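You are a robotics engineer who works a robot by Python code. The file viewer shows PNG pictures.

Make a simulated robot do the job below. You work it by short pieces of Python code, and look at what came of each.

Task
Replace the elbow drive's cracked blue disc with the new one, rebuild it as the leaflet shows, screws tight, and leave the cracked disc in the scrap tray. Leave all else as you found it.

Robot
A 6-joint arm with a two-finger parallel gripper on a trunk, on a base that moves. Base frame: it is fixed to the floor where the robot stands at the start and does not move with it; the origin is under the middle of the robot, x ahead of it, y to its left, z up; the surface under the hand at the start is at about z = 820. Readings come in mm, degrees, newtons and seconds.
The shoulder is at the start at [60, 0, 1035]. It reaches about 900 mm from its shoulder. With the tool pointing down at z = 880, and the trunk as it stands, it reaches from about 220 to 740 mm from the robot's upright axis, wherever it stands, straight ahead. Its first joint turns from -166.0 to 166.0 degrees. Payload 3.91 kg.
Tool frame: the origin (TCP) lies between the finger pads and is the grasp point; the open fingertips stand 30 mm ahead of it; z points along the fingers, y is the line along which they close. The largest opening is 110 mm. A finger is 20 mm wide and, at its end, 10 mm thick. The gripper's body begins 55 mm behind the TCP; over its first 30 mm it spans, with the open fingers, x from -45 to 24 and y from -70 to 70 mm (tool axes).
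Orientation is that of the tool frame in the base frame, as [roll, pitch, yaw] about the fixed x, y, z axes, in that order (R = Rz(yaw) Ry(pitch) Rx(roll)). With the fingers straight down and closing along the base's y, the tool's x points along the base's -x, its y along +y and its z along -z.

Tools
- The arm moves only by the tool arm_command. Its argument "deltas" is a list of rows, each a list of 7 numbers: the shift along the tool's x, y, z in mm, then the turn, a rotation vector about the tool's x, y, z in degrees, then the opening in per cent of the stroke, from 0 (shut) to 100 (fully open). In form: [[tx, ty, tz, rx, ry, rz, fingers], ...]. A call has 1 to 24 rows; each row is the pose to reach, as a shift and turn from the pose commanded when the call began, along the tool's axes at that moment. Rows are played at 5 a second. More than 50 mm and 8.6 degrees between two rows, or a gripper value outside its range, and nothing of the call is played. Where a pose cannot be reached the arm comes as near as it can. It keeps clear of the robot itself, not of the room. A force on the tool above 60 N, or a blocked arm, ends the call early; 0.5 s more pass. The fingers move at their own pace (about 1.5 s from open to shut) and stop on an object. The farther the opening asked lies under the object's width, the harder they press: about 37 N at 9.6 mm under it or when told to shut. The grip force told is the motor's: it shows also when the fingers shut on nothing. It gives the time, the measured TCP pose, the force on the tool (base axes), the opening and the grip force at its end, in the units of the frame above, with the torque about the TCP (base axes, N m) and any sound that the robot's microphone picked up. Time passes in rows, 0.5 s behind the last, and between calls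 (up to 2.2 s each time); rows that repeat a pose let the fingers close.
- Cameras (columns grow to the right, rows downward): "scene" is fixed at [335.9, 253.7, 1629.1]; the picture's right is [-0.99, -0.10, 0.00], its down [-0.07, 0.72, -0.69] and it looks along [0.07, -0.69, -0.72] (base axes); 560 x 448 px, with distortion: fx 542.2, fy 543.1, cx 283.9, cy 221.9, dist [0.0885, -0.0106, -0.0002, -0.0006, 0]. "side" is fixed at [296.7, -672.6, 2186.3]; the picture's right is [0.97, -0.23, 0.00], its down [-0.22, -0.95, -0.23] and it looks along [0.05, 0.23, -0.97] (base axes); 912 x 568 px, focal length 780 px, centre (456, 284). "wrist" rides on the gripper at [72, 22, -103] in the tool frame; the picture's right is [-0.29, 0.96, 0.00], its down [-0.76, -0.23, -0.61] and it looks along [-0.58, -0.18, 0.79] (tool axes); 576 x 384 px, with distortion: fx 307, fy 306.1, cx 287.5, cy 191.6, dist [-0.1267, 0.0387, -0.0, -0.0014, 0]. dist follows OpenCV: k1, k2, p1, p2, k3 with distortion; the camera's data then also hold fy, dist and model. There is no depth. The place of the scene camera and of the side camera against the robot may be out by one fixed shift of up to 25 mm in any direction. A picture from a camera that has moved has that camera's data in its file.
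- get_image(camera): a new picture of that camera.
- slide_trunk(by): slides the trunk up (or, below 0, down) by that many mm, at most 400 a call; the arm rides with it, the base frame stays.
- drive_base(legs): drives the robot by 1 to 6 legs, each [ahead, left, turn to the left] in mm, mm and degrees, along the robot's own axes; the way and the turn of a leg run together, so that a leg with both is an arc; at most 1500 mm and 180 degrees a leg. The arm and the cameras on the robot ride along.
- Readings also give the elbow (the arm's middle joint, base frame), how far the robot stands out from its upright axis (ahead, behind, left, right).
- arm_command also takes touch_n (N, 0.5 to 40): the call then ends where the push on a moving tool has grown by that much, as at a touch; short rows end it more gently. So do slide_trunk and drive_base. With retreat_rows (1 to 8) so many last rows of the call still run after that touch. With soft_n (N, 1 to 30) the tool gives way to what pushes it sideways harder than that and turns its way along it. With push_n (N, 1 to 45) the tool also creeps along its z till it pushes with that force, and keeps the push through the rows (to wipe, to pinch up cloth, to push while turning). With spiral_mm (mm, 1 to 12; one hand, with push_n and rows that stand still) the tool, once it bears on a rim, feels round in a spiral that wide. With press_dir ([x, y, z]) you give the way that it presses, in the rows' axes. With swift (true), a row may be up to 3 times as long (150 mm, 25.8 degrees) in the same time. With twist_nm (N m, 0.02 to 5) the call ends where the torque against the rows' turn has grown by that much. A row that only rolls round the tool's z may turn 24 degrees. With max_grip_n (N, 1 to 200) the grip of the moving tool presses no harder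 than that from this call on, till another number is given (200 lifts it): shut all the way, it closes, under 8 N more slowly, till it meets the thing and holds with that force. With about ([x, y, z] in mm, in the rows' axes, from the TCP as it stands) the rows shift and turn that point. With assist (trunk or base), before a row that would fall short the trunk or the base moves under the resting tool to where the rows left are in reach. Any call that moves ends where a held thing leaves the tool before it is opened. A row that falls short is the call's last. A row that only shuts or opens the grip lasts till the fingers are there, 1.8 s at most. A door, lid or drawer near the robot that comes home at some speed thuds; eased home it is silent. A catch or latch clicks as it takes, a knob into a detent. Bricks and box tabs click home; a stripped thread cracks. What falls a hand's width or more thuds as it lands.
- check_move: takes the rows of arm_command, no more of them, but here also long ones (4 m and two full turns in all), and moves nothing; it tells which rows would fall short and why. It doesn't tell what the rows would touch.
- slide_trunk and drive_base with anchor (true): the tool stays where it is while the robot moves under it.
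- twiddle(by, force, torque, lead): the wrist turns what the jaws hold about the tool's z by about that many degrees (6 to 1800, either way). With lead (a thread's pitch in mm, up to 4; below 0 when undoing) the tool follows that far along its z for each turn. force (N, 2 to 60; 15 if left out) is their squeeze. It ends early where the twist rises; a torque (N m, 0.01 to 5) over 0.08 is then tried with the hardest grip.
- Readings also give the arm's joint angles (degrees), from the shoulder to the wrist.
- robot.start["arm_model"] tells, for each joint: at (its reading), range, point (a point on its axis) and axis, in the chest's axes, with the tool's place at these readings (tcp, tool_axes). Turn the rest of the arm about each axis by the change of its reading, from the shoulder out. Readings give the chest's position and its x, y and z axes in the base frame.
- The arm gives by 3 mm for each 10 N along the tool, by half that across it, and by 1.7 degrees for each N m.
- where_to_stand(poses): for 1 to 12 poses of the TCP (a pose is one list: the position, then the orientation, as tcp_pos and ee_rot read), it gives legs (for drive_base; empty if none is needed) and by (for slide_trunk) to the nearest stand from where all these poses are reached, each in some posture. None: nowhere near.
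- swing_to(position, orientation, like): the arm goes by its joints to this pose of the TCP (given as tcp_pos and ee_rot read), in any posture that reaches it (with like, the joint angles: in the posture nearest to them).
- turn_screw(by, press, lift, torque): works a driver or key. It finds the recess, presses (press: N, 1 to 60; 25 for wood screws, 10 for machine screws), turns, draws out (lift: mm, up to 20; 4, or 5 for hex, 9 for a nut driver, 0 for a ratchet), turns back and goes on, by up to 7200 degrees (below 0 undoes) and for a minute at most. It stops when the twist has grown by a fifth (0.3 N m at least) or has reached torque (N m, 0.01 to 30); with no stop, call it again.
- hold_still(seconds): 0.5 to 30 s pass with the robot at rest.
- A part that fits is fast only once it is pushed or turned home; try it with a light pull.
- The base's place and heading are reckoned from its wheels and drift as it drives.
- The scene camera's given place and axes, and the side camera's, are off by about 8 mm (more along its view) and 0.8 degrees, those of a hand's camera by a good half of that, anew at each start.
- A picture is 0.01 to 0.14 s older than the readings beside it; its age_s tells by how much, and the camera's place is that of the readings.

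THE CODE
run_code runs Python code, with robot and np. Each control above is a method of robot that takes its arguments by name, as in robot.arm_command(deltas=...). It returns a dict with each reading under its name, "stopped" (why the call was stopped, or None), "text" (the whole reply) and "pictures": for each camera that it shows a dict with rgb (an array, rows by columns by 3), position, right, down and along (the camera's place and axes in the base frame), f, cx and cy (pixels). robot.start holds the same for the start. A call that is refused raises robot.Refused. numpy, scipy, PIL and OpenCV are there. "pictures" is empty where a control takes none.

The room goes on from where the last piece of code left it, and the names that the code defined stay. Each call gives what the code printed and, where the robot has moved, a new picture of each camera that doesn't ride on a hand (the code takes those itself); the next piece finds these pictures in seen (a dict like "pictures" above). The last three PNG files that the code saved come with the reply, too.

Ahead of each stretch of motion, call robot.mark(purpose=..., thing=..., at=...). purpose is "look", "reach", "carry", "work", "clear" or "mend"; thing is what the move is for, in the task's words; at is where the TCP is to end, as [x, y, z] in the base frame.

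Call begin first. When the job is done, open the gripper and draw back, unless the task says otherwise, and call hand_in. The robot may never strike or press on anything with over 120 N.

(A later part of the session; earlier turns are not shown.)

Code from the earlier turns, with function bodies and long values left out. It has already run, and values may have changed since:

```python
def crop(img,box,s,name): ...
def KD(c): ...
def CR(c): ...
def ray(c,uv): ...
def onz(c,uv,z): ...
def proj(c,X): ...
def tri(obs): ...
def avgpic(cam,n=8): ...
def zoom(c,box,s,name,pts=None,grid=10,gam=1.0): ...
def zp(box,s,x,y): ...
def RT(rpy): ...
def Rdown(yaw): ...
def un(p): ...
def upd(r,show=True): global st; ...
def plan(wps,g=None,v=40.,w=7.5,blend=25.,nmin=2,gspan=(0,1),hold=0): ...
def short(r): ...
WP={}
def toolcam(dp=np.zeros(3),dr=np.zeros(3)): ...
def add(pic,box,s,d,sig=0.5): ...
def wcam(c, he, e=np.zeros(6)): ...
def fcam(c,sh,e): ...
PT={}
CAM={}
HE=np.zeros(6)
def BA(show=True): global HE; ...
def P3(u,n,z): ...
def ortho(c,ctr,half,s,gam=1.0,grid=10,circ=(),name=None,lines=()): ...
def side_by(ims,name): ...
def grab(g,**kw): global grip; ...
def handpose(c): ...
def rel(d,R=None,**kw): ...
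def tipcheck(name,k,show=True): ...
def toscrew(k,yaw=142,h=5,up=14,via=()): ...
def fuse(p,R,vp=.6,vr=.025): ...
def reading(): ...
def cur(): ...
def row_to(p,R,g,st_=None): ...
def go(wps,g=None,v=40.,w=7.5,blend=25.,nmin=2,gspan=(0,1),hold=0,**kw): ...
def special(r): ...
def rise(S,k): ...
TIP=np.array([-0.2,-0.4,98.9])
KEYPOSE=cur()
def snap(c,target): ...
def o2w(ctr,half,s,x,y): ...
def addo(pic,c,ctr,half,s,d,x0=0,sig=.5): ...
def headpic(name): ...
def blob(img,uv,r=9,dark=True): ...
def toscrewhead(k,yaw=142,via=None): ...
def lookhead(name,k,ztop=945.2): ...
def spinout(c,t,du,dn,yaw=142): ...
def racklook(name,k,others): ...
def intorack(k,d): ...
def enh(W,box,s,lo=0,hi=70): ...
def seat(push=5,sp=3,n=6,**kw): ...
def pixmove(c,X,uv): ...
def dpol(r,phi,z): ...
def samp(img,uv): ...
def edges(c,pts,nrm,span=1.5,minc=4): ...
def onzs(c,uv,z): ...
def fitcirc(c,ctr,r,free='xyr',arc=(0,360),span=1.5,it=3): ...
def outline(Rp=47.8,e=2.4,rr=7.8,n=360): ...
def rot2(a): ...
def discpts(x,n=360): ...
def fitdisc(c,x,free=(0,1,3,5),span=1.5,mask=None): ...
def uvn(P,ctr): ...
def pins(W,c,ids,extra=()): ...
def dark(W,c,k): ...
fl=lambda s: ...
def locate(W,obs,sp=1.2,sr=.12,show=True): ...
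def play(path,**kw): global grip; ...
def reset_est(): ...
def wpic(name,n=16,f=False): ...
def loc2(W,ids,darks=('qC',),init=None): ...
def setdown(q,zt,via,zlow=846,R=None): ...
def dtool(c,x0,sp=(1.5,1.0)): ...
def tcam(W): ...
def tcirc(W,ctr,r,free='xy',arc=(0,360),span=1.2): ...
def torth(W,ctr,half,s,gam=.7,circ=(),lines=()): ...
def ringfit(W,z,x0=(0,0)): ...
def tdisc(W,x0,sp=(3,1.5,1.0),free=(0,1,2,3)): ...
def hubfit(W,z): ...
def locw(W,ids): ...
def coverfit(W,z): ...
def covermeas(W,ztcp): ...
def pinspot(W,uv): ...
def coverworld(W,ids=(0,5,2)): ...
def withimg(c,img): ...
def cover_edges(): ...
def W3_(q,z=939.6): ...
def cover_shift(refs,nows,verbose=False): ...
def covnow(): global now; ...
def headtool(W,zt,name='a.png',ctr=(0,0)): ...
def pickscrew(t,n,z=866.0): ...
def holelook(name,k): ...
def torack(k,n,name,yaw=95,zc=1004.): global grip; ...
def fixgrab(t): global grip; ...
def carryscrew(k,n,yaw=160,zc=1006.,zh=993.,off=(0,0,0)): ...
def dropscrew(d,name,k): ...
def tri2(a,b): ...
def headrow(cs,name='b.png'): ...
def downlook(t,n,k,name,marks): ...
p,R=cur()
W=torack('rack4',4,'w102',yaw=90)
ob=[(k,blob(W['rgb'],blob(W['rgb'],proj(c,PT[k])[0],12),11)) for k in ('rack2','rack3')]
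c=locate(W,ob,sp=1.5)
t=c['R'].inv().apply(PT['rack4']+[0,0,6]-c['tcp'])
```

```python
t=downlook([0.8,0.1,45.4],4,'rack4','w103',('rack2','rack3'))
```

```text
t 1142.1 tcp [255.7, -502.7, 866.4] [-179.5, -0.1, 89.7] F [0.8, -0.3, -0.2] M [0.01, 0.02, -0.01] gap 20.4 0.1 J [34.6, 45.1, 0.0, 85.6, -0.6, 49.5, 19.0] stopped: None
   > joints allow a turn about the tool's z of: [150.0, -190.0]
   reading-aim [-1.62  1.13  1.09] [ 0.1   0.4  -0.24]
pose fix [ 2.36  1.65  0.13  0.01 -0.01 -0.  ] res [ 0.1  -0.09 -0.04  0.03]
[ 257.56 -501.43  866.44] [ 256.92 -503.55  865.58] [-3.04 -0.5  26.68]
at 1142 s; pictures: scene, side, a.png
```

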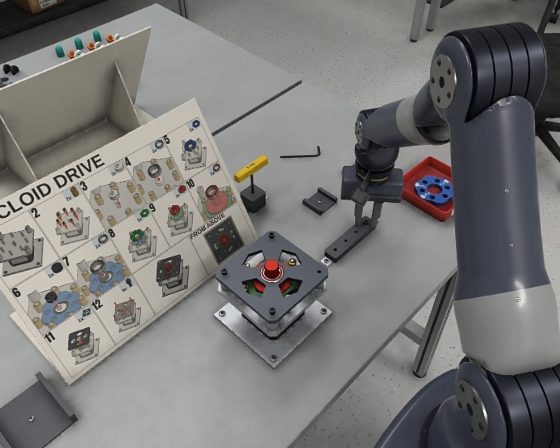

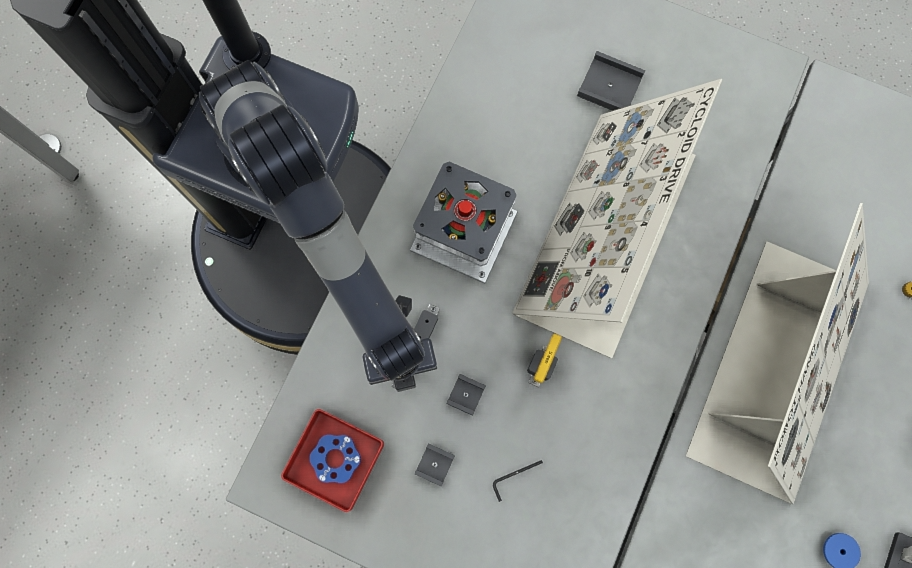

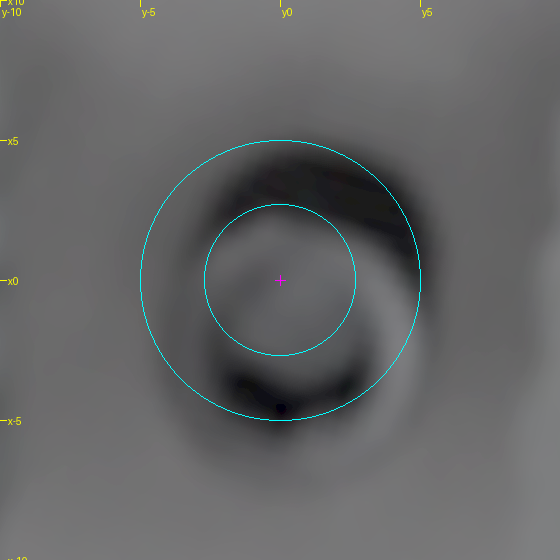

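```python
r=fixgrab([-1.8,0.3])
if 6.5<r['finger_gap']<10.5:
    r=carryscrew('D',4,yaw=150)
    W,c=holelook('w104','D')
```

```text
t 1142.7 tcp [257.2, -505.5, 866.6] [-179.6, 0.0, 89.7] F [0.2, 0.9, 0.6] M [0.03, -0.03, 0.01] gap 20.4 0.0 J [34.7, 45.2, 0.0, 85.2, -0.5, 49.7, 18.9] stopped: None
   > joints allow a turn about the tool's z of: [150.0, -190.0]
   reading-aim [-0.02 -0.15  1.02] [-0.02  0.23 -0.2 ]
t 1143.7 tcp [257.3, -505.7, 866.6] [-179.6, -0.1, 89.7] F [-1.1, 1.6, 1.5] M [0.0, -0.02, 0.01] gap 8.5 25.8 J [34.7, 45.3, 0.0, 85.1, -0.4, 49.8, 18.9] stopped: None
   > mean force: [-0.12, 0.29, 1.31]
   > joints allow a turn about the tool's z of: [150.0, -190.0]
t 1147.6 tcp [342.6, -290.7, 991.7] [-179.7, 0.0, 149.8] F [0.0, -0.4, -0.4] M [-0.01, 0.01, 0.0] gap 8.5 26.4 J [8.0, 14.0, 0.0, 106.8, -0.2, 59.2, -14.7] stopped: None
   > mean force: [0.09, -0.3, 0.15]
   > joints allow a turn about the tool's z of: [180.0, -150.0]
   reading-aim [-1.76 -0.64 -1.3 ] [-0.26  0.15 -0.2 ]
hand [ 342.86 -290.26  991.87] est [ 343.98 -290.19  992.72] zt 52.272608457489696
at 1148 s; pictures: scene, side, a.png, b.png
```

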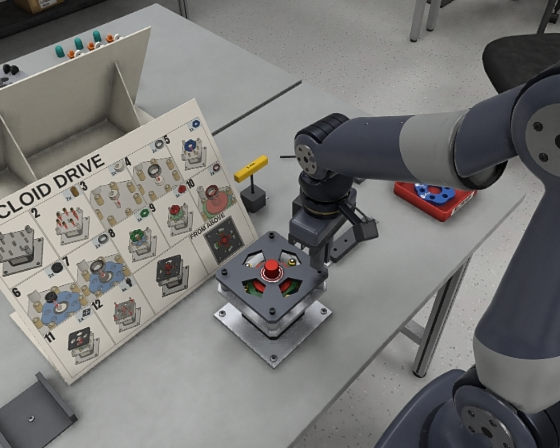

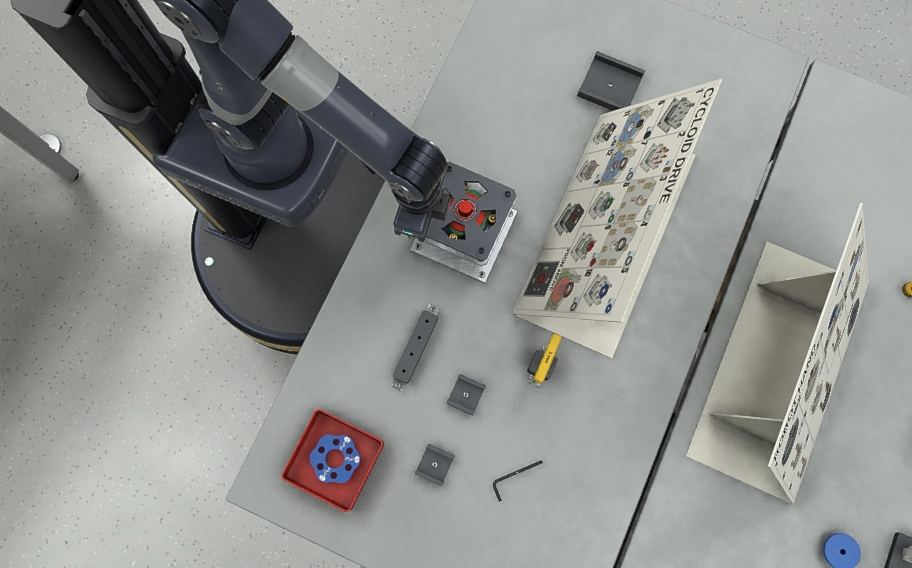

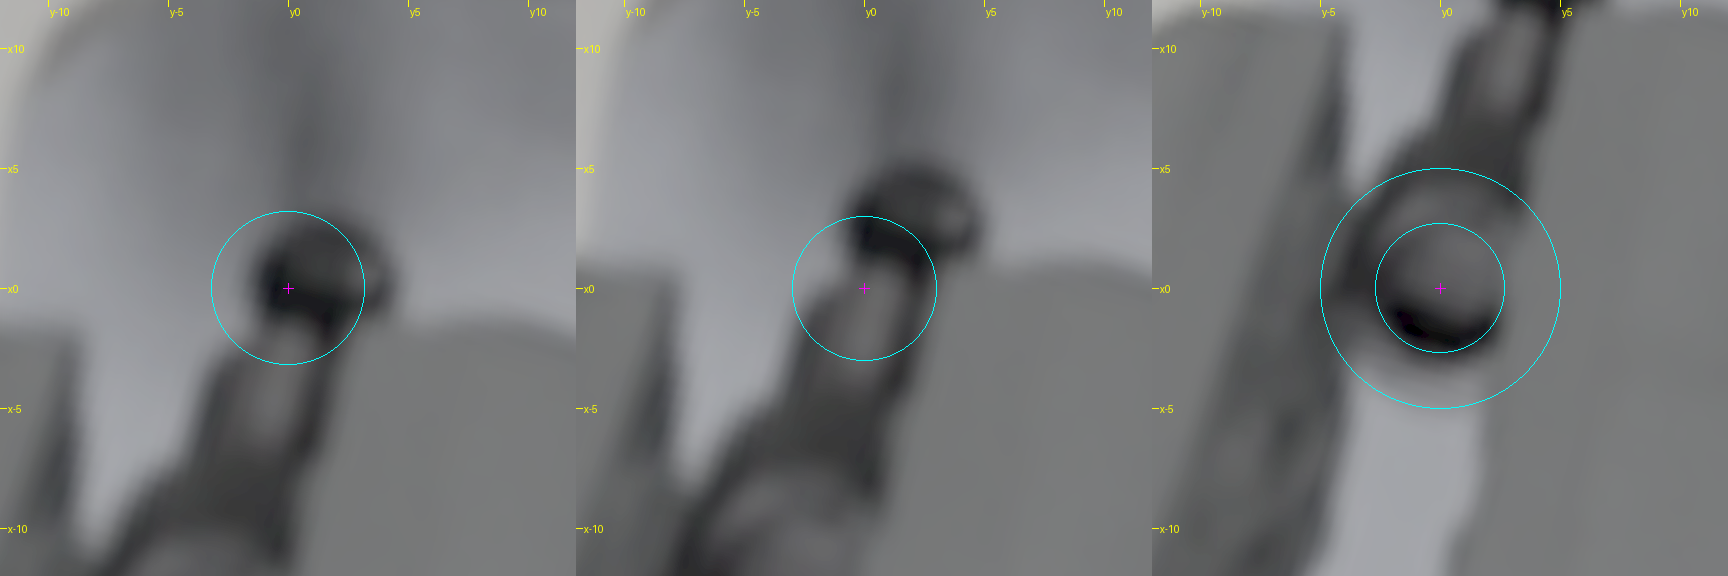

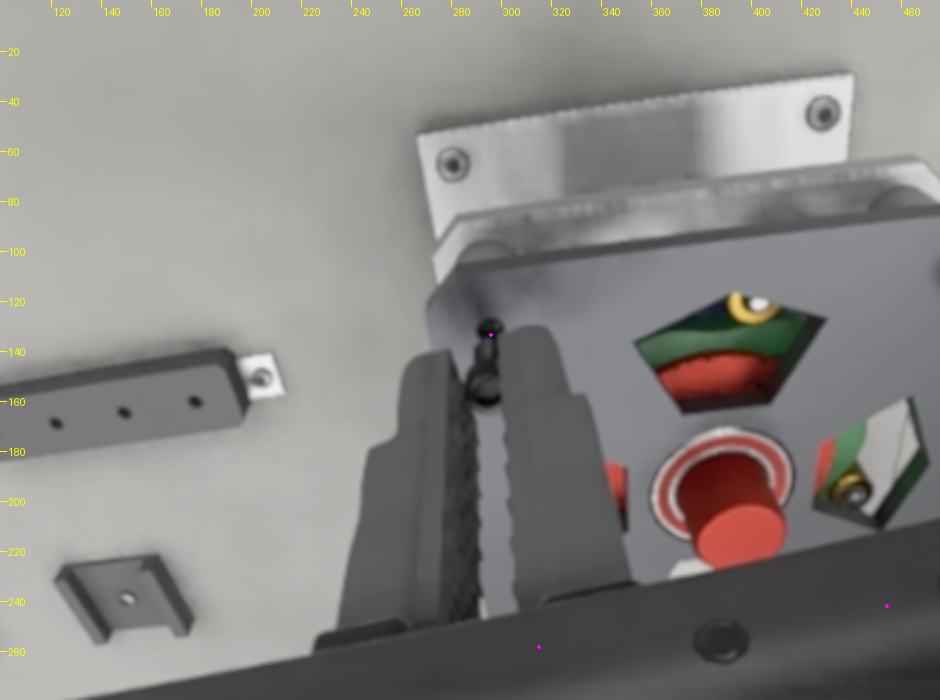

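```python
r=dropscrew([0.4,1.1],'w105','D')
```

```text
t 1149.8 tcp [343.4, -289.7, 979.9] [-179.6, 0.0, 149.8] F [-1.2, -0.4, -1.8] M [-0.01, 0.04, 0.0] gap 8.5 26.4 J [7.7, 15.3, 0.0, 107.9, -0.4, 56.7, -14.3] stopped: stopped in row 9: the force on the tool changed by as much as was asked; the commanded pose now lies on the row's line, as far along as the tool got
   > joints allow a turn about the tool's z of: [180.0, -150.0]
   > stopped in row 9: the force on the tool changed by as much as was asked; the commanded pose now lies on the row's line, as far along as the tool got
hand [ 344.22 -289.89  979.32] est [ 344.18 -289.04  979.92] zt 39.720167315602566
scene 36 du,dn,deg(u->n) [-0.13 -0.08  0.25] mad 0.04
side 37 du,dn,deg(u->n) [-0.09 -0.1   0.26] mad 0.07
both 73 du,dn,deg(u->n) [-0.11 -0.09  0.25] mad 0.05
at 1150 s; pictures: scene, side, a.png, b.png
```

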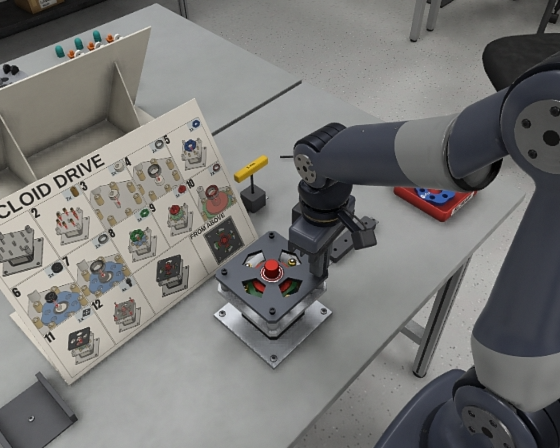

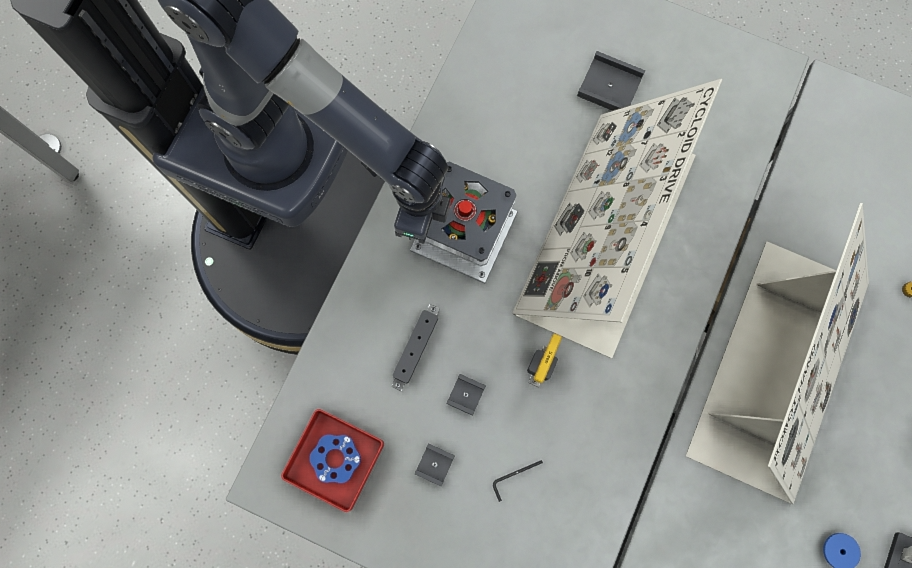

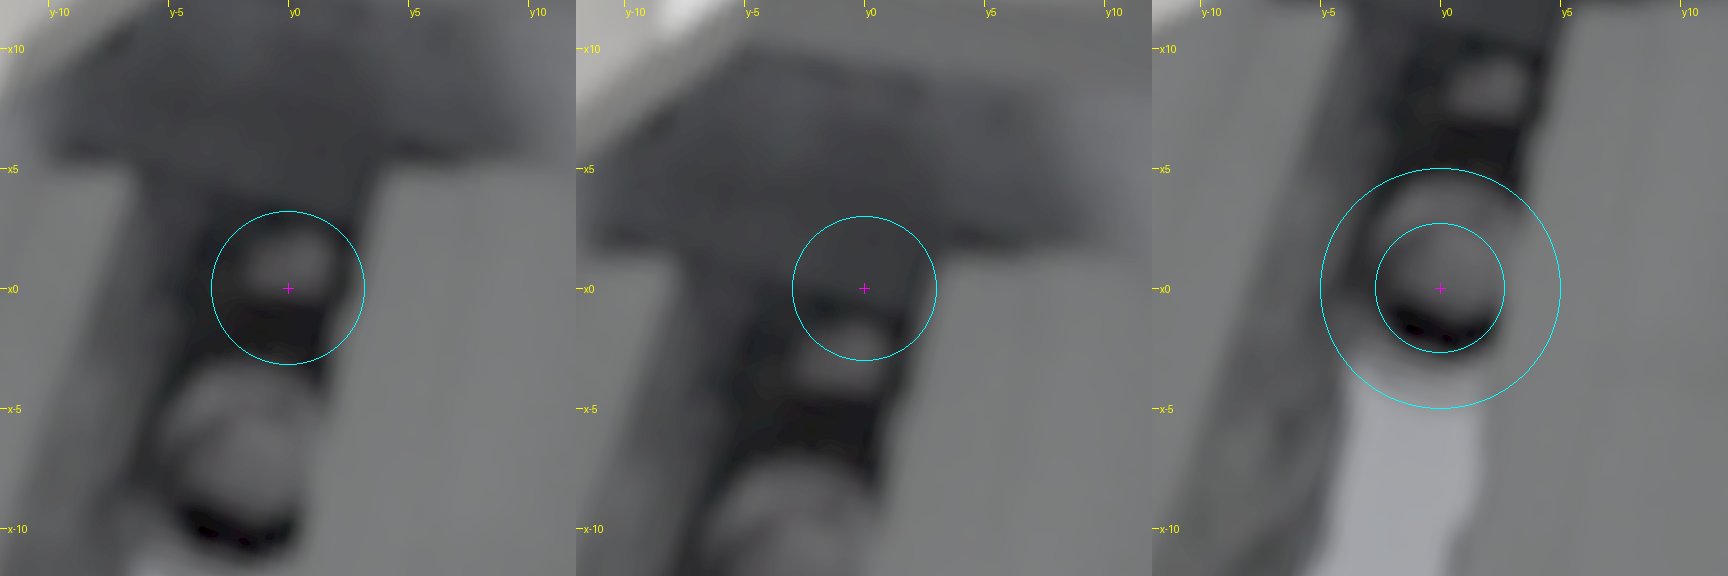

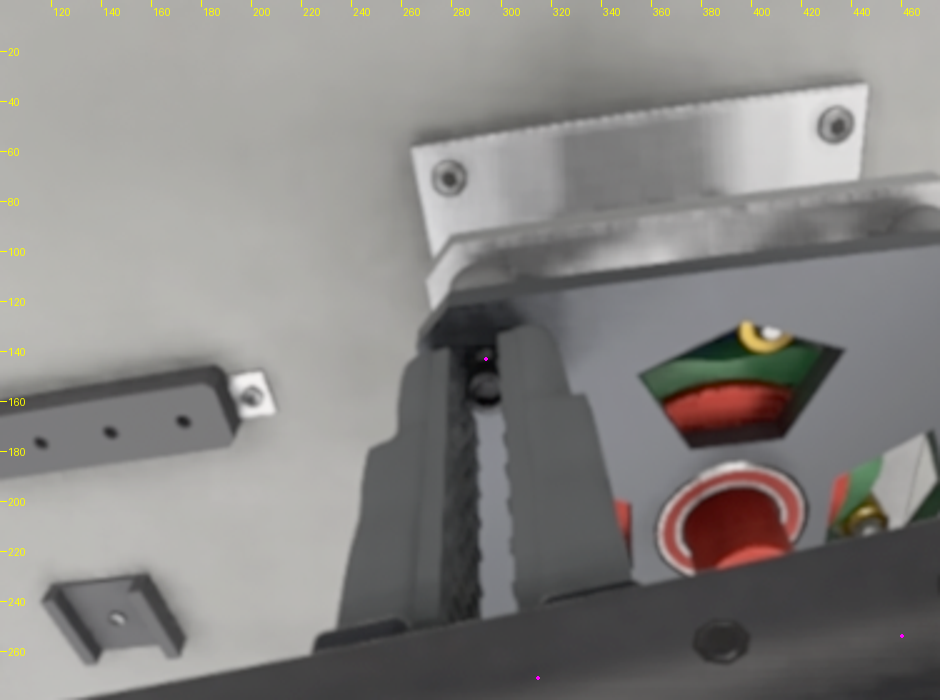

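```python
p,R=cur()
robot.mark(purpose='work',thing='cover screw 4',at=[float(p[0]),float(p[1]),977.])
r=seat(push=4,sp=1.5)
W,c=holelook('w106','D');x=covnow()
```

```text
t 1163.6 tcp [344.6, -290.7, 977.5] [-179.5, 0.8, 151.1] F [-2.6, -0.2, 0.3] M [-0.01, 0.02, 0.03] gap 8.5 26.4 J [7.9, 15.1, 0.0, 108.6, -0.1, 55.4, -15.8] stopped: stopped in row 6: it sank and bears again, or is held from two sides; the commanded pose is now the measured one
   > mean force: [-0.6, -1.03, 3.52]
   > joints allow a turn about the tool's z of: [180.0, -150.0]
   > the tool went since the first touch: [-0.2, -0.2, 0.0]
   > stopped in row 6: it sank and bears again, or is held from two sides; the commanded pose is now the measured one
hand [ 344.75 -289.53  977.22] est [ 344.6 -290.7  977.5] zt 37.617865927300386
scene 37 du,dn,deg(u->n) [-0.13 -0.08  0.25] mad 0.04
side 39 du,dn,deg(u->n) [-0.08 -0.07  0.28] mad 0.07
both 76 du,dn,deg(u->n) [-0.1  -0.08  0.26] mad 0.05
at 1164 s; pictures: scene, side, a.png, b.png
```

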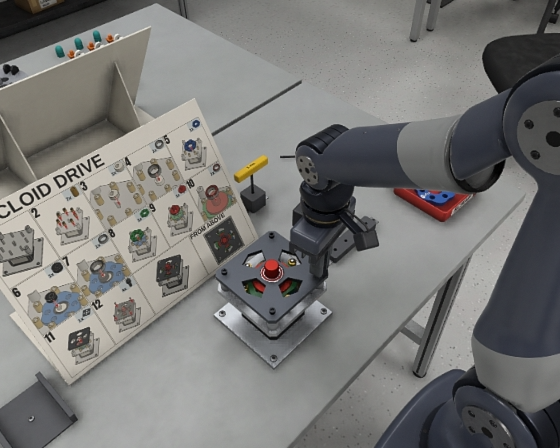

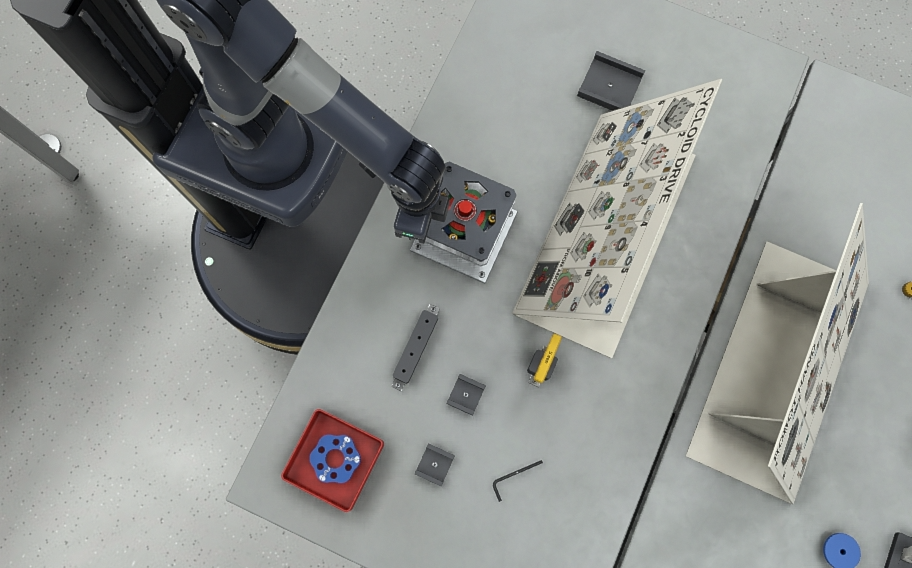

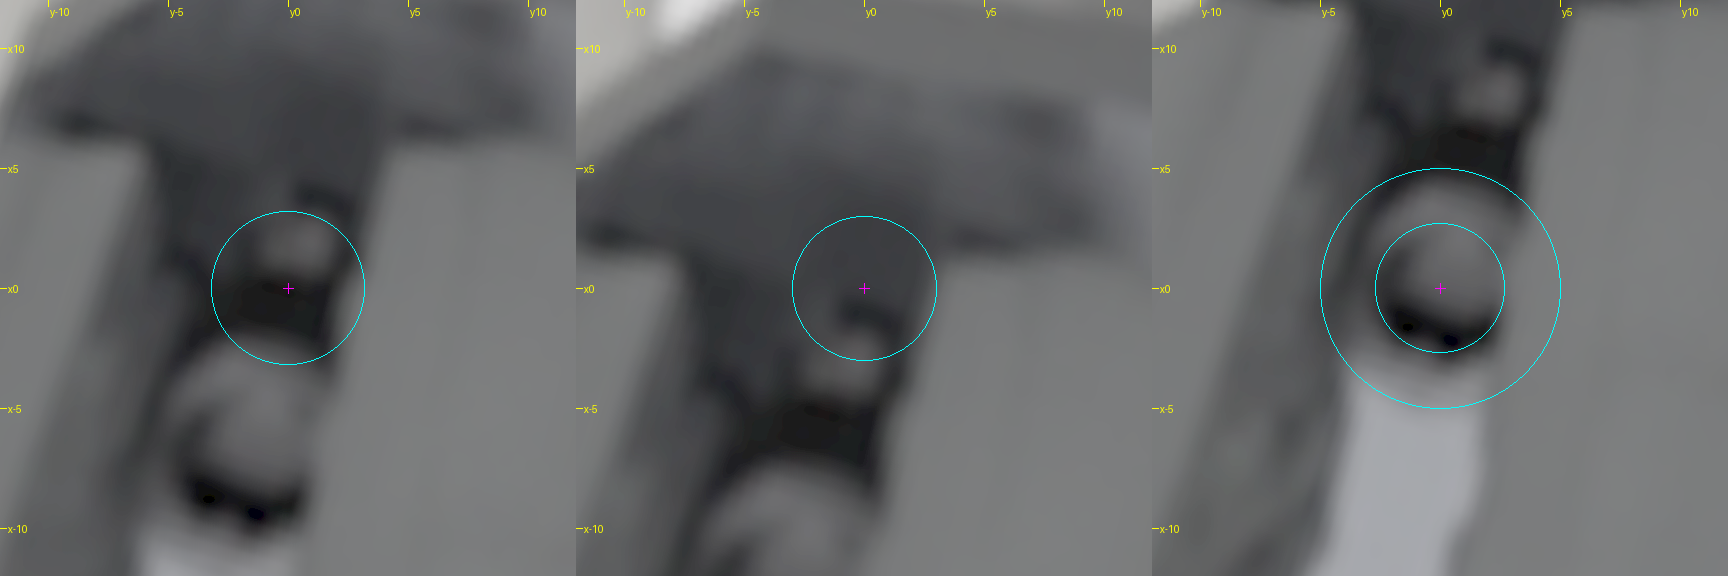

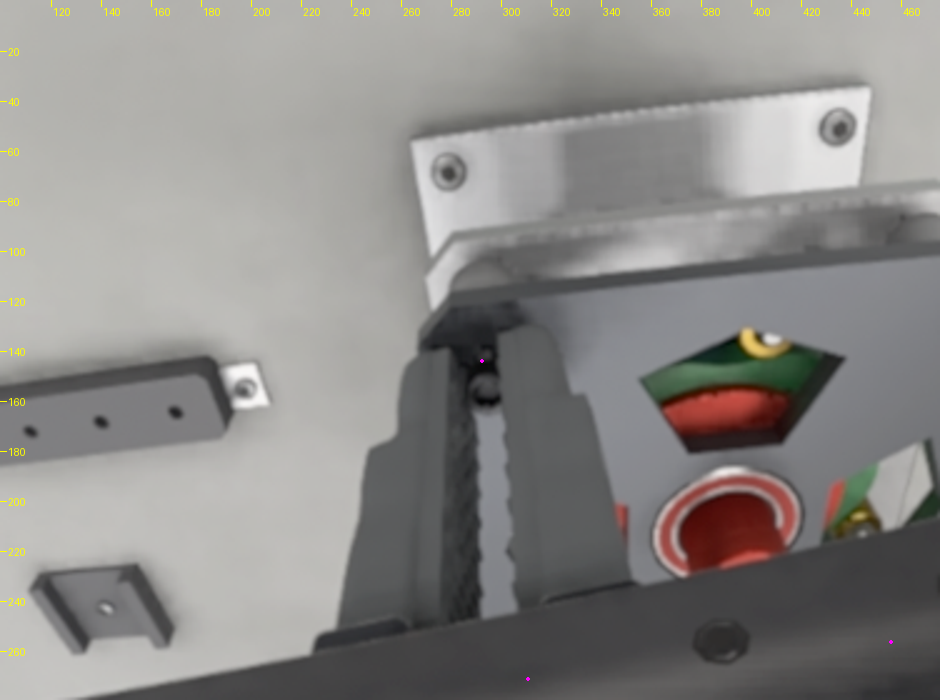

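```python
p,R=cur()
robot.mark(purpose='work',thing='cover screw 4',at=[float(p[0]),float(p[1]),974.])
r=special(robot.twiddle(by=1280,force=15,lead=1.0))
c=headpic('w107')
x=covnow()
print([ (k,v['est'][0].round(1),v['est'][1].as_euler('xyz',degrees=True).round(1),v['gap']) for k,v in WP.items() if 'est' in v and k in ('w5','w6','w7','w8','w9','w14')])
```

```text
t 1225.7 tcp [343.6, -289.6, 974.5] [179.1, 0.0, -10.1] F [-1.0, -0.5, -0.3] M [0.05, -0.02, 0.04] gap 15.5 0.0 J [7.5, 15.5, 0.0, 108.7, -0.9, 55.4, 146.1] stopped: None
   > mean force: [0.07, 0.04, -0.08]
   > fingers rolled: 1240.0
   > strokes: 8
scene 37 du,dn,deg(u->n) [-0.13 -0.09  0.27] mad 0.04
side 36 du,dn,deg(u->n) [-0.08 -0.11  0.28] mad 0.08
both 73 du,dn,deg(u->n) [-0.11 -0.1   0.27] mad 0.06
[('w14', array([ 491.3, -552.5,  955.5]), array([ 179.9,   -0. , -128.1]), 14.9)]
at 1226 s; pictures: scene, side, a.png
```

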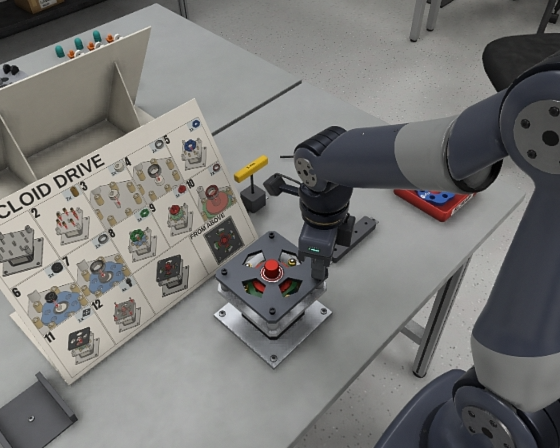

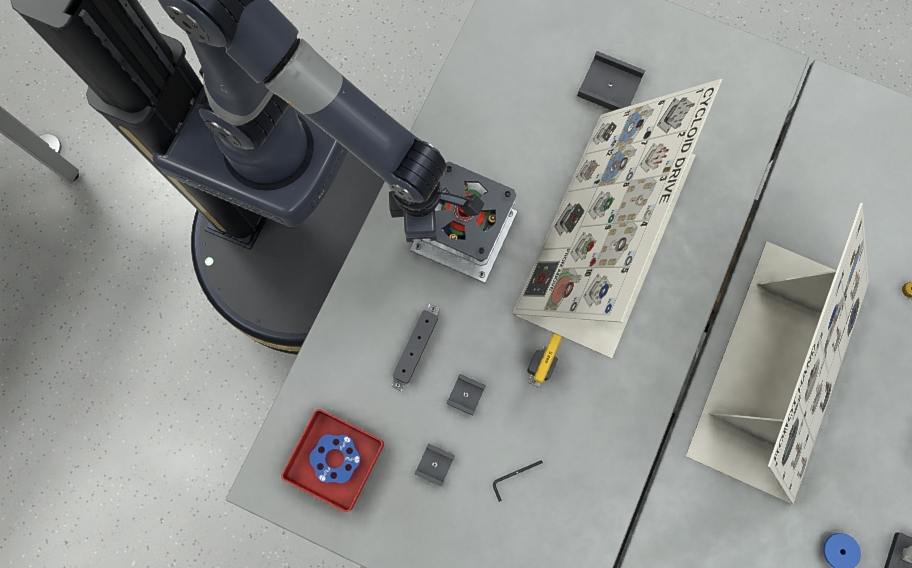

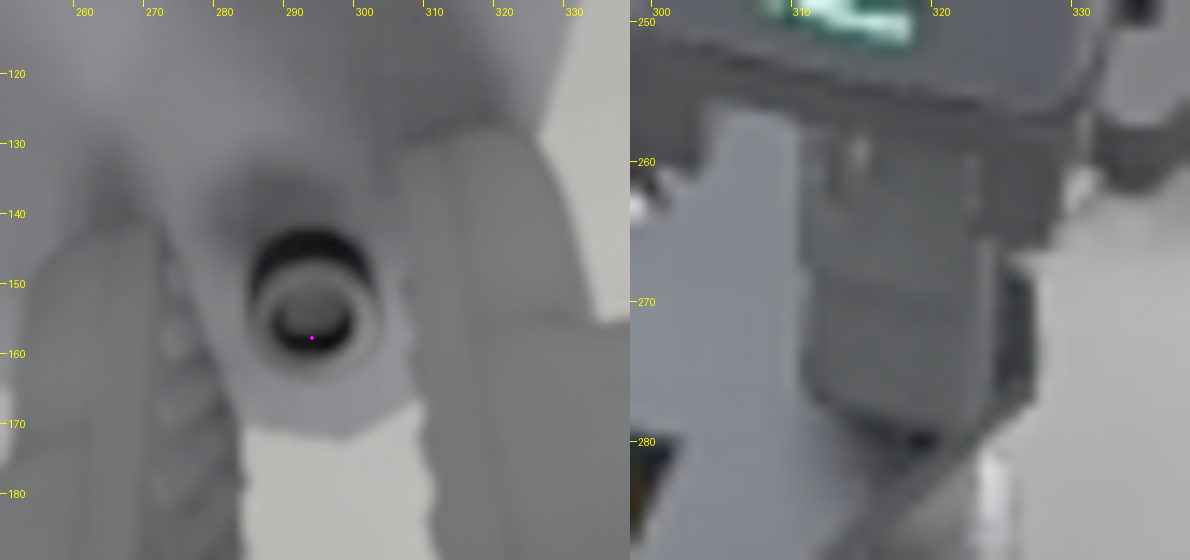

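```python
grip=14.5
p,R=cur();K=KEYPOSE[0];print(un(K),un(p))
uk,nk=un(K)[:2]
robot.mark(purpose='reach',thing='5 mm hex key',at=[float(x) for x in K])
r=go([(p+[0,0,14],Rdown(-10)),(np.r_[p[:2],1005],Rdown(5)),(P3(-65,520,1010),Rdown(95)),(P3(-110,595,1005),Rdown(175)),(P3(uk-2,660,992),Rdown(232)),(np.r_[K[:2],980],None),(np.r_[K[:2],963],None)],g=30,gspan=(.3,1),v=30,w=8.2,blend=12,hold=2,max_grip_n=200)
W=wpic('w108');c=wcam(W,HE);zt=c['tcp'][2]-927.1
side_by([torth(W,[0,0,zt],55,6,gam=.7,lines=[[(-55,0),(55,0)],[(0,-20),(0,20)]]),zoom(W,(130,0,450,300),2.2,'a.png',grid=20,gam=.7)],'a.png')
headrow(withimg(CAM['scene'],avgpic('scene',24)['rgb']))
print(c['tcp'],cur()[0],zt)
```

```text
[-131.41  727.91  917.7 ] [-16.67 449.06 974.5 ]
t 1231.1 tcp [402.6, -452.0, 1006.4] [-179.8, 0.0, 174.3] F [0.8, -0.7, 0.0] M [0.0, 0.03, 0.0] gap 33.5 0.0 J [16.6, 35.0, 0.0, 74.2, 0.0, 70.5, -47.9] stopped: None
   > joints allow a turn about the tool's z of: [220.0, -120.0]
   reading-aim [1.61 0.24 1.45] [-0.2   0.02  0.05]
t 1234.4 tcp [491.8, -551.0, 963.1] [-179.8, 0.4, -127.8] F [-0.2, 0.6, 1.0] M [-0.05, -0.02, 0.01] gap 33.5 0.1 J [15.5, 59.3, 0.0, 38.9, 0.4, 81.7, -104.7] stopped: None
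   > mean force: [-0.17, -0.08, 0.05]
   > joints allow a turn about the tool's z of: [270.0, -60.0]
   reading-aim [-0.9  0.7  0.1] [ 0.19 -0.4   0.2 ]
[ 491.35 -551.46  963.08] [ 492.49 -551.53  963.02] 35.9849801489371
at 1234 s; pictures: scene, side, a.png, b.png
```

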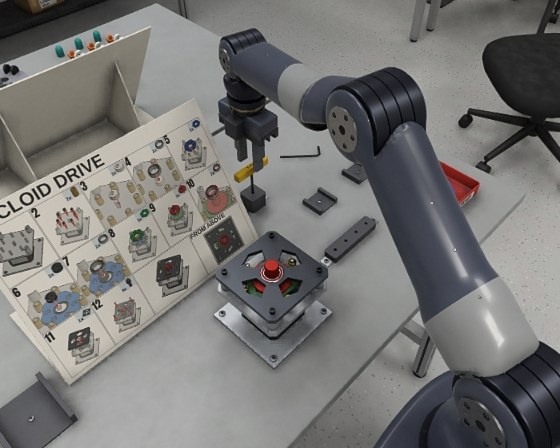

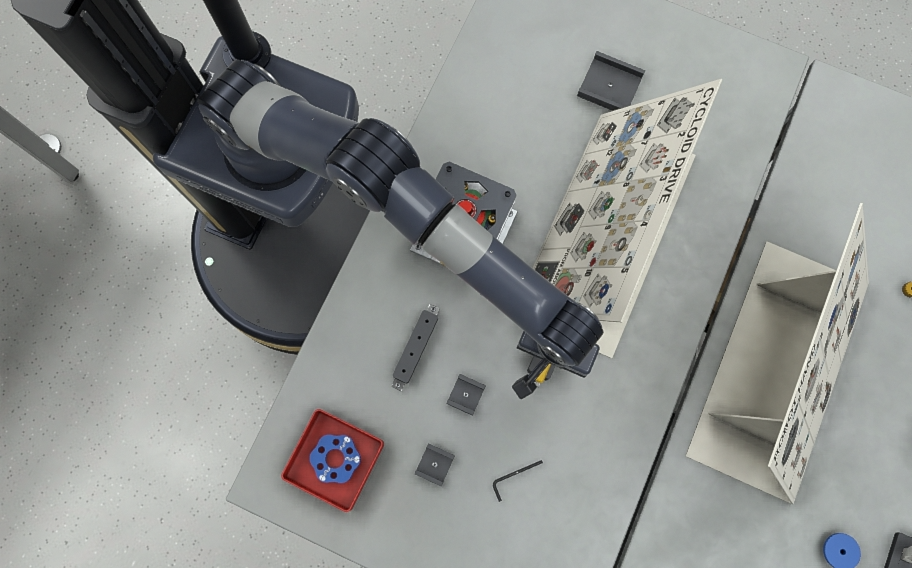

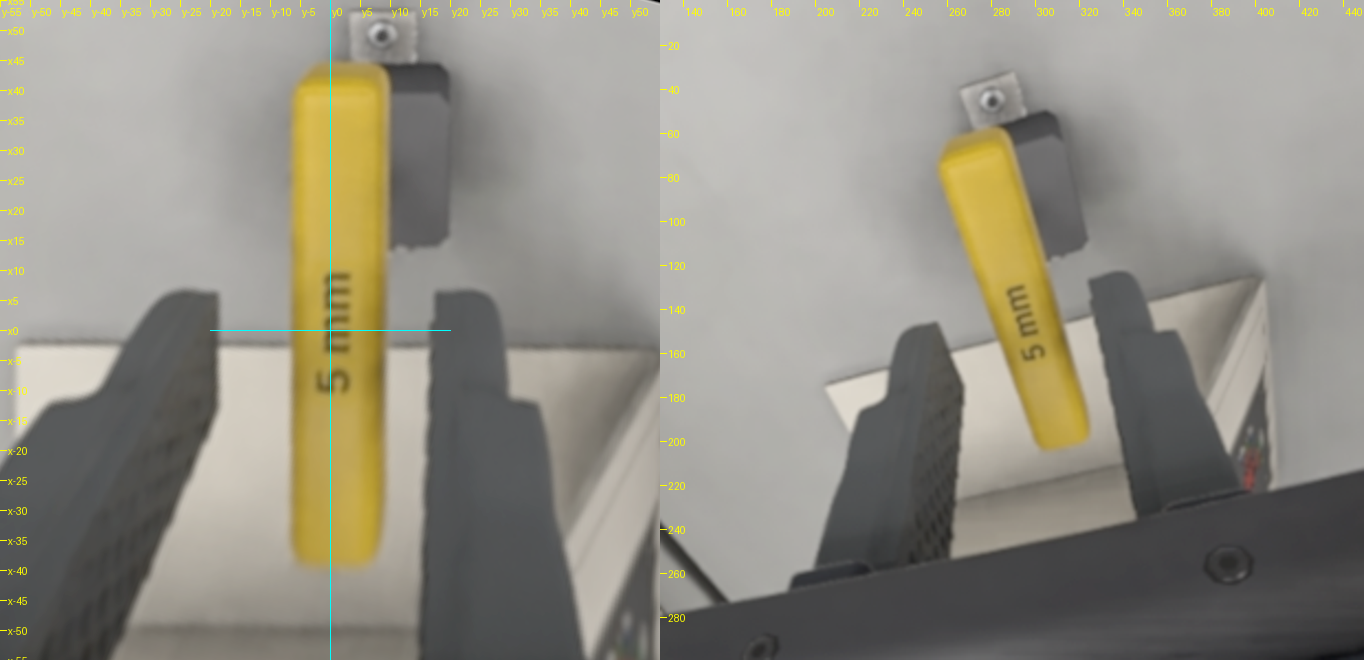

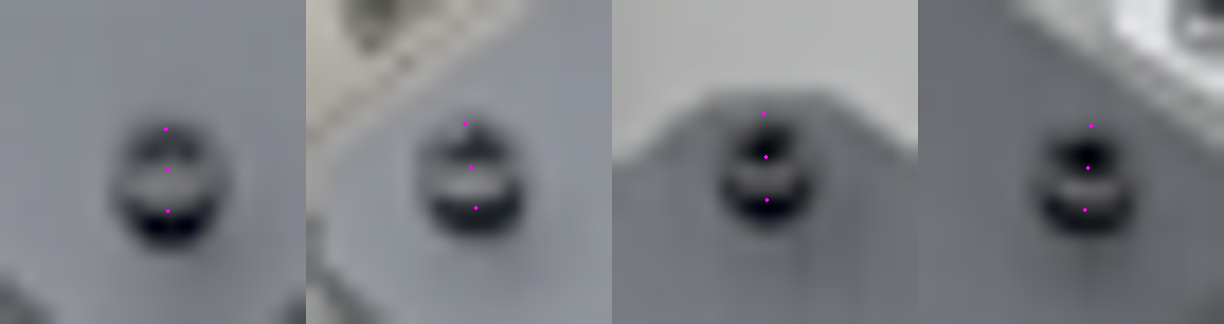

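```python
p,R=cur();q=np.r_[(p+R.apply([0.2,0.4,0]))[:2],917.5]
robot.mark(purpose='reach',thing='5 mm hex key',at=[float(x) for x in q])
r=go([(q,None)],v=12,hold=1,touch_n=5)
r=grab(0,max_grip_n=200)
KEY2=cur();W=wpic('w109')
if 13<r['finger_gap']<17:
    p,R=cur();R1=Rdown(160)
    q=np.r_[PT['qC'][:2],947.+5]-R1.apply(TIP)
    robot.mark(purpose='carry',thing='5 mm hex key',at=[float(x) for x in q])
    r=go([(p+[0,0,45],None),(p+[0,0,66],None),(P3(-118,670,1050),Rdown(226)),(P3(-60,590,1064),Rdown(180)),(np.r_[q[:2],1062],R1),(q,None)],v=28,blend=9,hold=2)
    W=wpic('w110');c=wcam(W,HE)
    side_by([zoom(W,(260,75,325,140),9,'a.png',gam=.55,pts=proj(c,[c['tcp']+c['R'].apply(TIP),np.r_[PT['qC'][:2],947.]])),zoom(WP['w10'],(260,75,325,140),9,'a.png',gam=.55)],'a.png')
    zoom(W,(0,0,576,384),2,'b.png',grid=40,gam=.7)
```

```text
t 1236.9 tcp [491.6, -549.5, 917.8] [-179.8, 0.4, -127.8] F [-0.2, -0.6, 0.3] M [-0.02, -0.04, 0.0] gap 33.5 0.0 J [15.4, 61.5, 0.0, 42.6, 0.4, 75.8, -104.7] stopped: None
   > joints allow a turn about the tool's z of: [270.0, -60.0]
   reading-aim [-0.45  1.95  0.3 ] [ 0.16 -0.33  0.16]
t 1237.5 tcp [492.0, -550.8, 918.0] [-179.9, 0.4, -127.8] F [0.5, -0.1, 0.1] M [0.01, 0.01, -0.02] gap 15.1 36.7 J [15.5, 61.6, 0.0, 42.3, 0.4, 75.9, -104.7] stopped: None
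   > mean force: [0.36, -0.19, -0.1]
   > joints allow a turn about the tool's z of: [270.0, -60.0]
t 1241.3 tcp [428.9, -356.4, 1052.6] [180.0, 0.1, 159.9] F [-0.5, 0.2, -0.2] M [-0.04, 0.02, 0.0] gap 15.0 37.7 J [6.3, 24.4, 0.0, 81.5, 0.0, 74.0, -23.3] stopped: None
   > mean force: [-0.52, 0.32, -0.58]
   > joints allow a turn about the tool's z of: [190.0, -140.0]
   reading-aim [ 0.04 -0.25  1.7 ] [-0.03 -0.09 -0.1 ]
at 1241 s; pictures: scene, side, a.png, b.png
```

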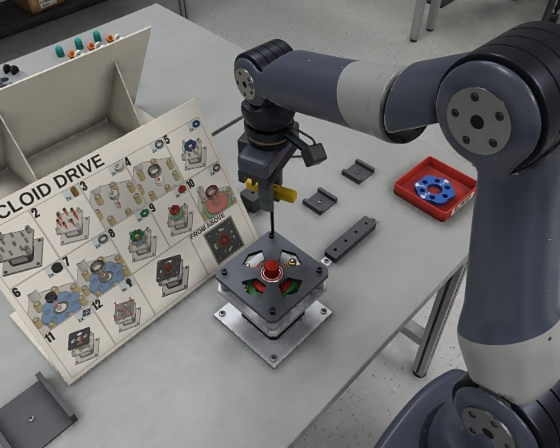

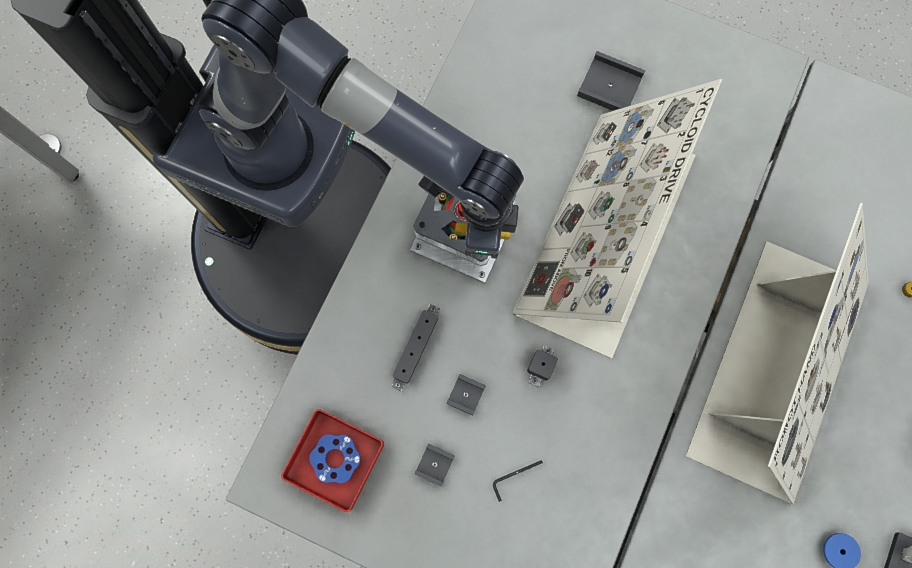

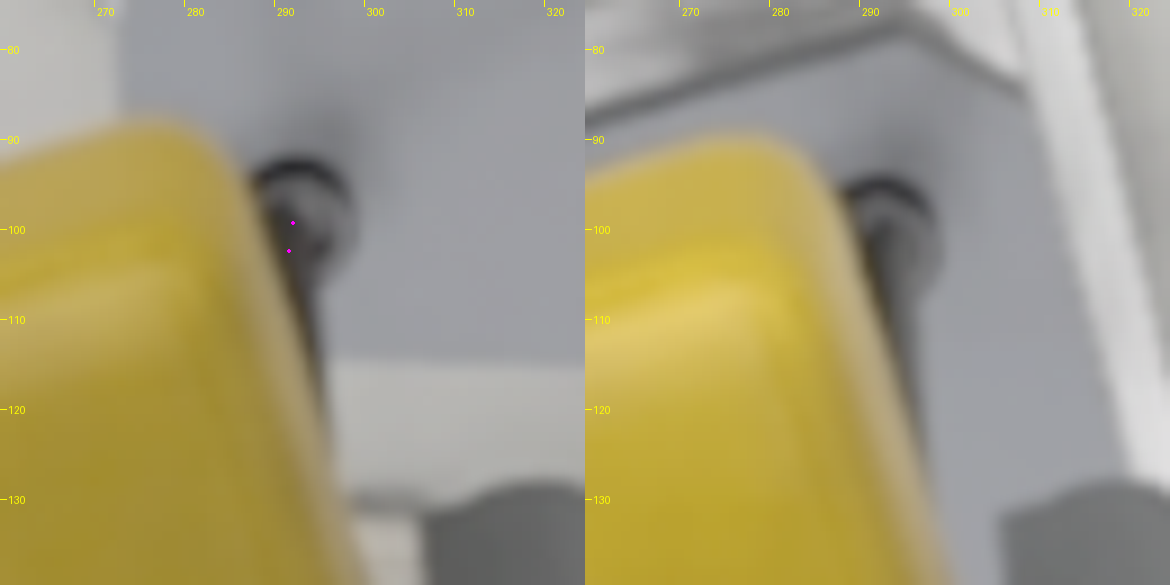

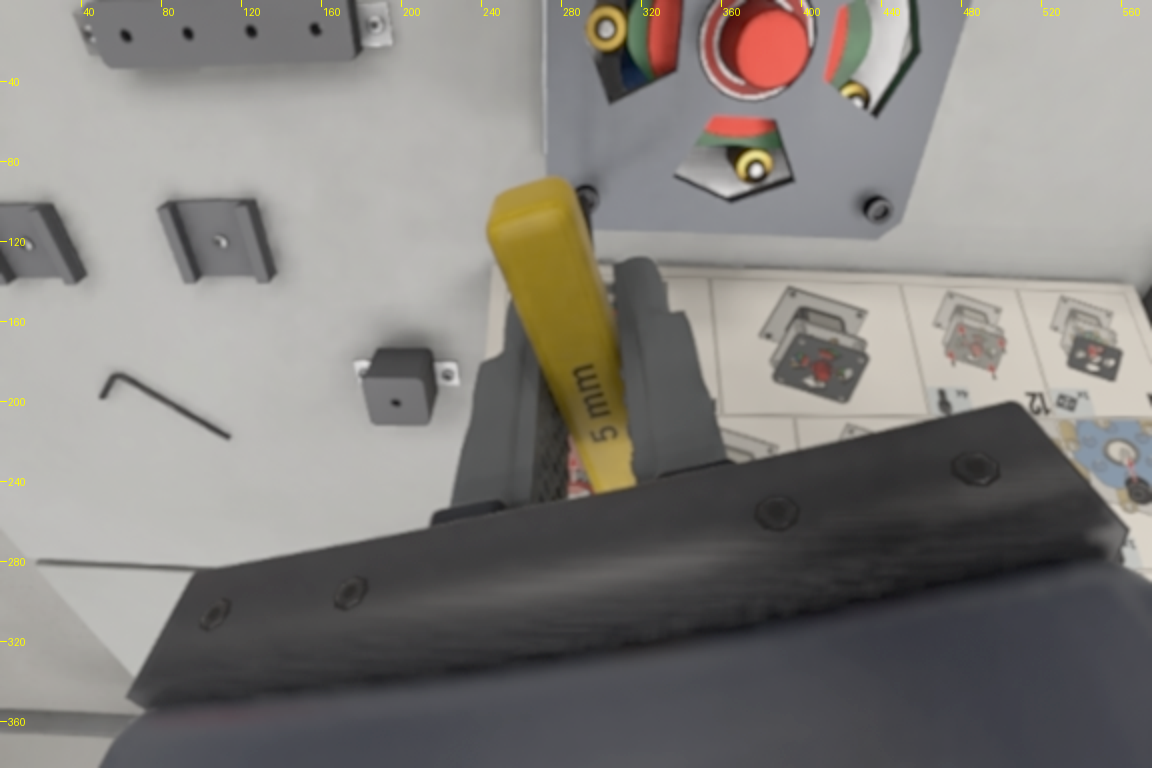

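```python
def tipcheck2(name,k,zh=947.):
    W=wpic(name); c=wcam(W,HE); S=avgpic('scene',24);H=np.r_[PT['q'+k][:2],zh]
    t=c['tcp']+c['R'].apply(TIP);print('tip-head by pose',t-H,'tilt',c['R'].as_euler('xyz',degrees=True))
    q=proj(c,H)[0].astype(int);s=proj(CAM['scene'],H)[0].astype(int)
    side_by([zoom(W,(272,80,312,125),14,'a.png',gam=.5,pts=proj(c,[H,t])),zoom(S,(s[0]-12,s[1]-20,s[0]+12,s[1]+8),22,'a.png',gam=.55,pts=proj(CAM['scene'],[H,t,t+[0,0,20]]))],'a.png')
    return c
c=tipcheck2('w110','C')
```

```text
tip-head by pose [-0.23 -0.37  5.84] tilt [-179.99    0.12  159.96]
at 1241 s; pictures: a.png
```

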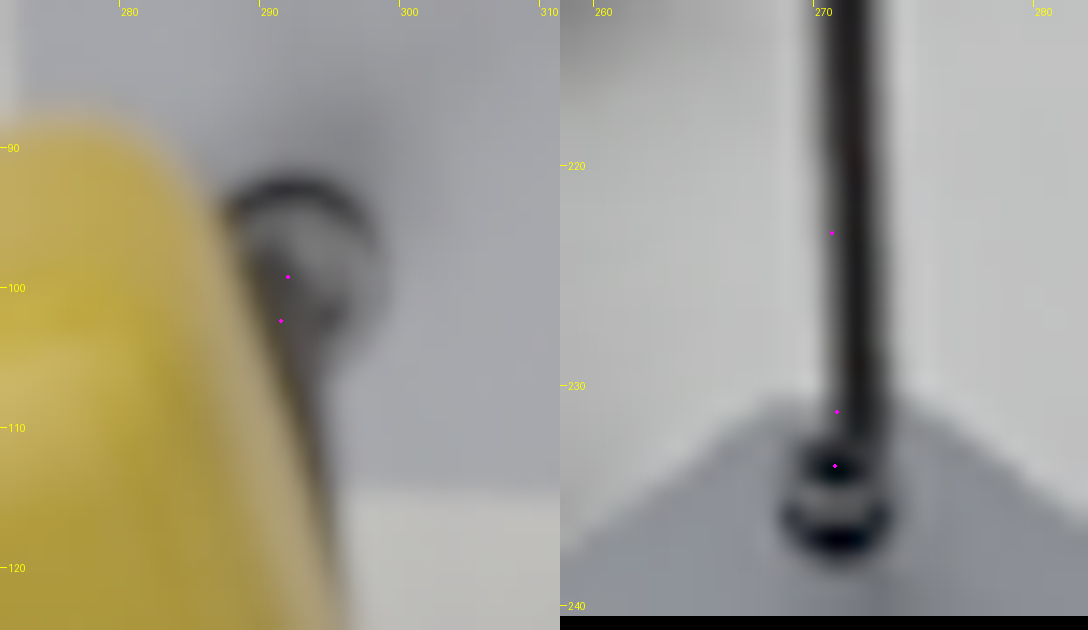

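```python
W=WP['w110']
print('tip in tool',onz(tcam(W),(290.4,100.0),98.9),'head in tool',onz(tcam(W),(292.6,99.2),104.8), 'w10 tip',onz(tcam(W),(292.3,102.5),98.9))
S=avgpic('scene',32);g=S['rgb'].astype(float).mean(2)
for v in (208,212,216,220,224,228):
    row=g[v,265:280];w=np.clip(np.median(row)-row-15,0,None);u=(w*np.arange(265,280)).sum()/w.sum()
    o,d=ray(CAM['scene'],(u,v));s=(PT['qC'][1]-o[1])/d[1];X=o+s*d;print(v,round(u,2),X-PT['qC'])
side_by([torth(W,[0,0,98.9],10,26,gam=.5,circ=[(1.3,-1.5,2.7)]),torth(WP['w10'],[0,0,98.9],10,26,gam=.5,circ=[(-.2,-.4,2.7)]),torth(WP['w14'],[0,0,98.9],10,26,gam=.5,circ=[(-.2,-.4,2.7)])],'a.png')
```

```text
tip in tool [ 1.69 -0.67 98.9 ] head in tool [ -0.33   0.38 104.8 ] w10 tip [-0.41  0.06 98.9 ]
code143:5: RuntimeWarning: invalid value encountered in scalar divide
  row=g[v,265:280];w=np.clip(np.median(row)-row-15,0,None);u=(w*np.arange(265,280)).sum()/w.sum()
208 nan [nan nan nan]
212 271.42 [-1.62  0.   68.15]
216 271.59 [-1.72  0.   58.8 ]
220 271.75 [-1.81  0.   49.29]
224 271.96 [-1.98  0.   39.64]
228 272.04 [-1.96  0.   29.83]
at 1241 s; pictures: a.png
```

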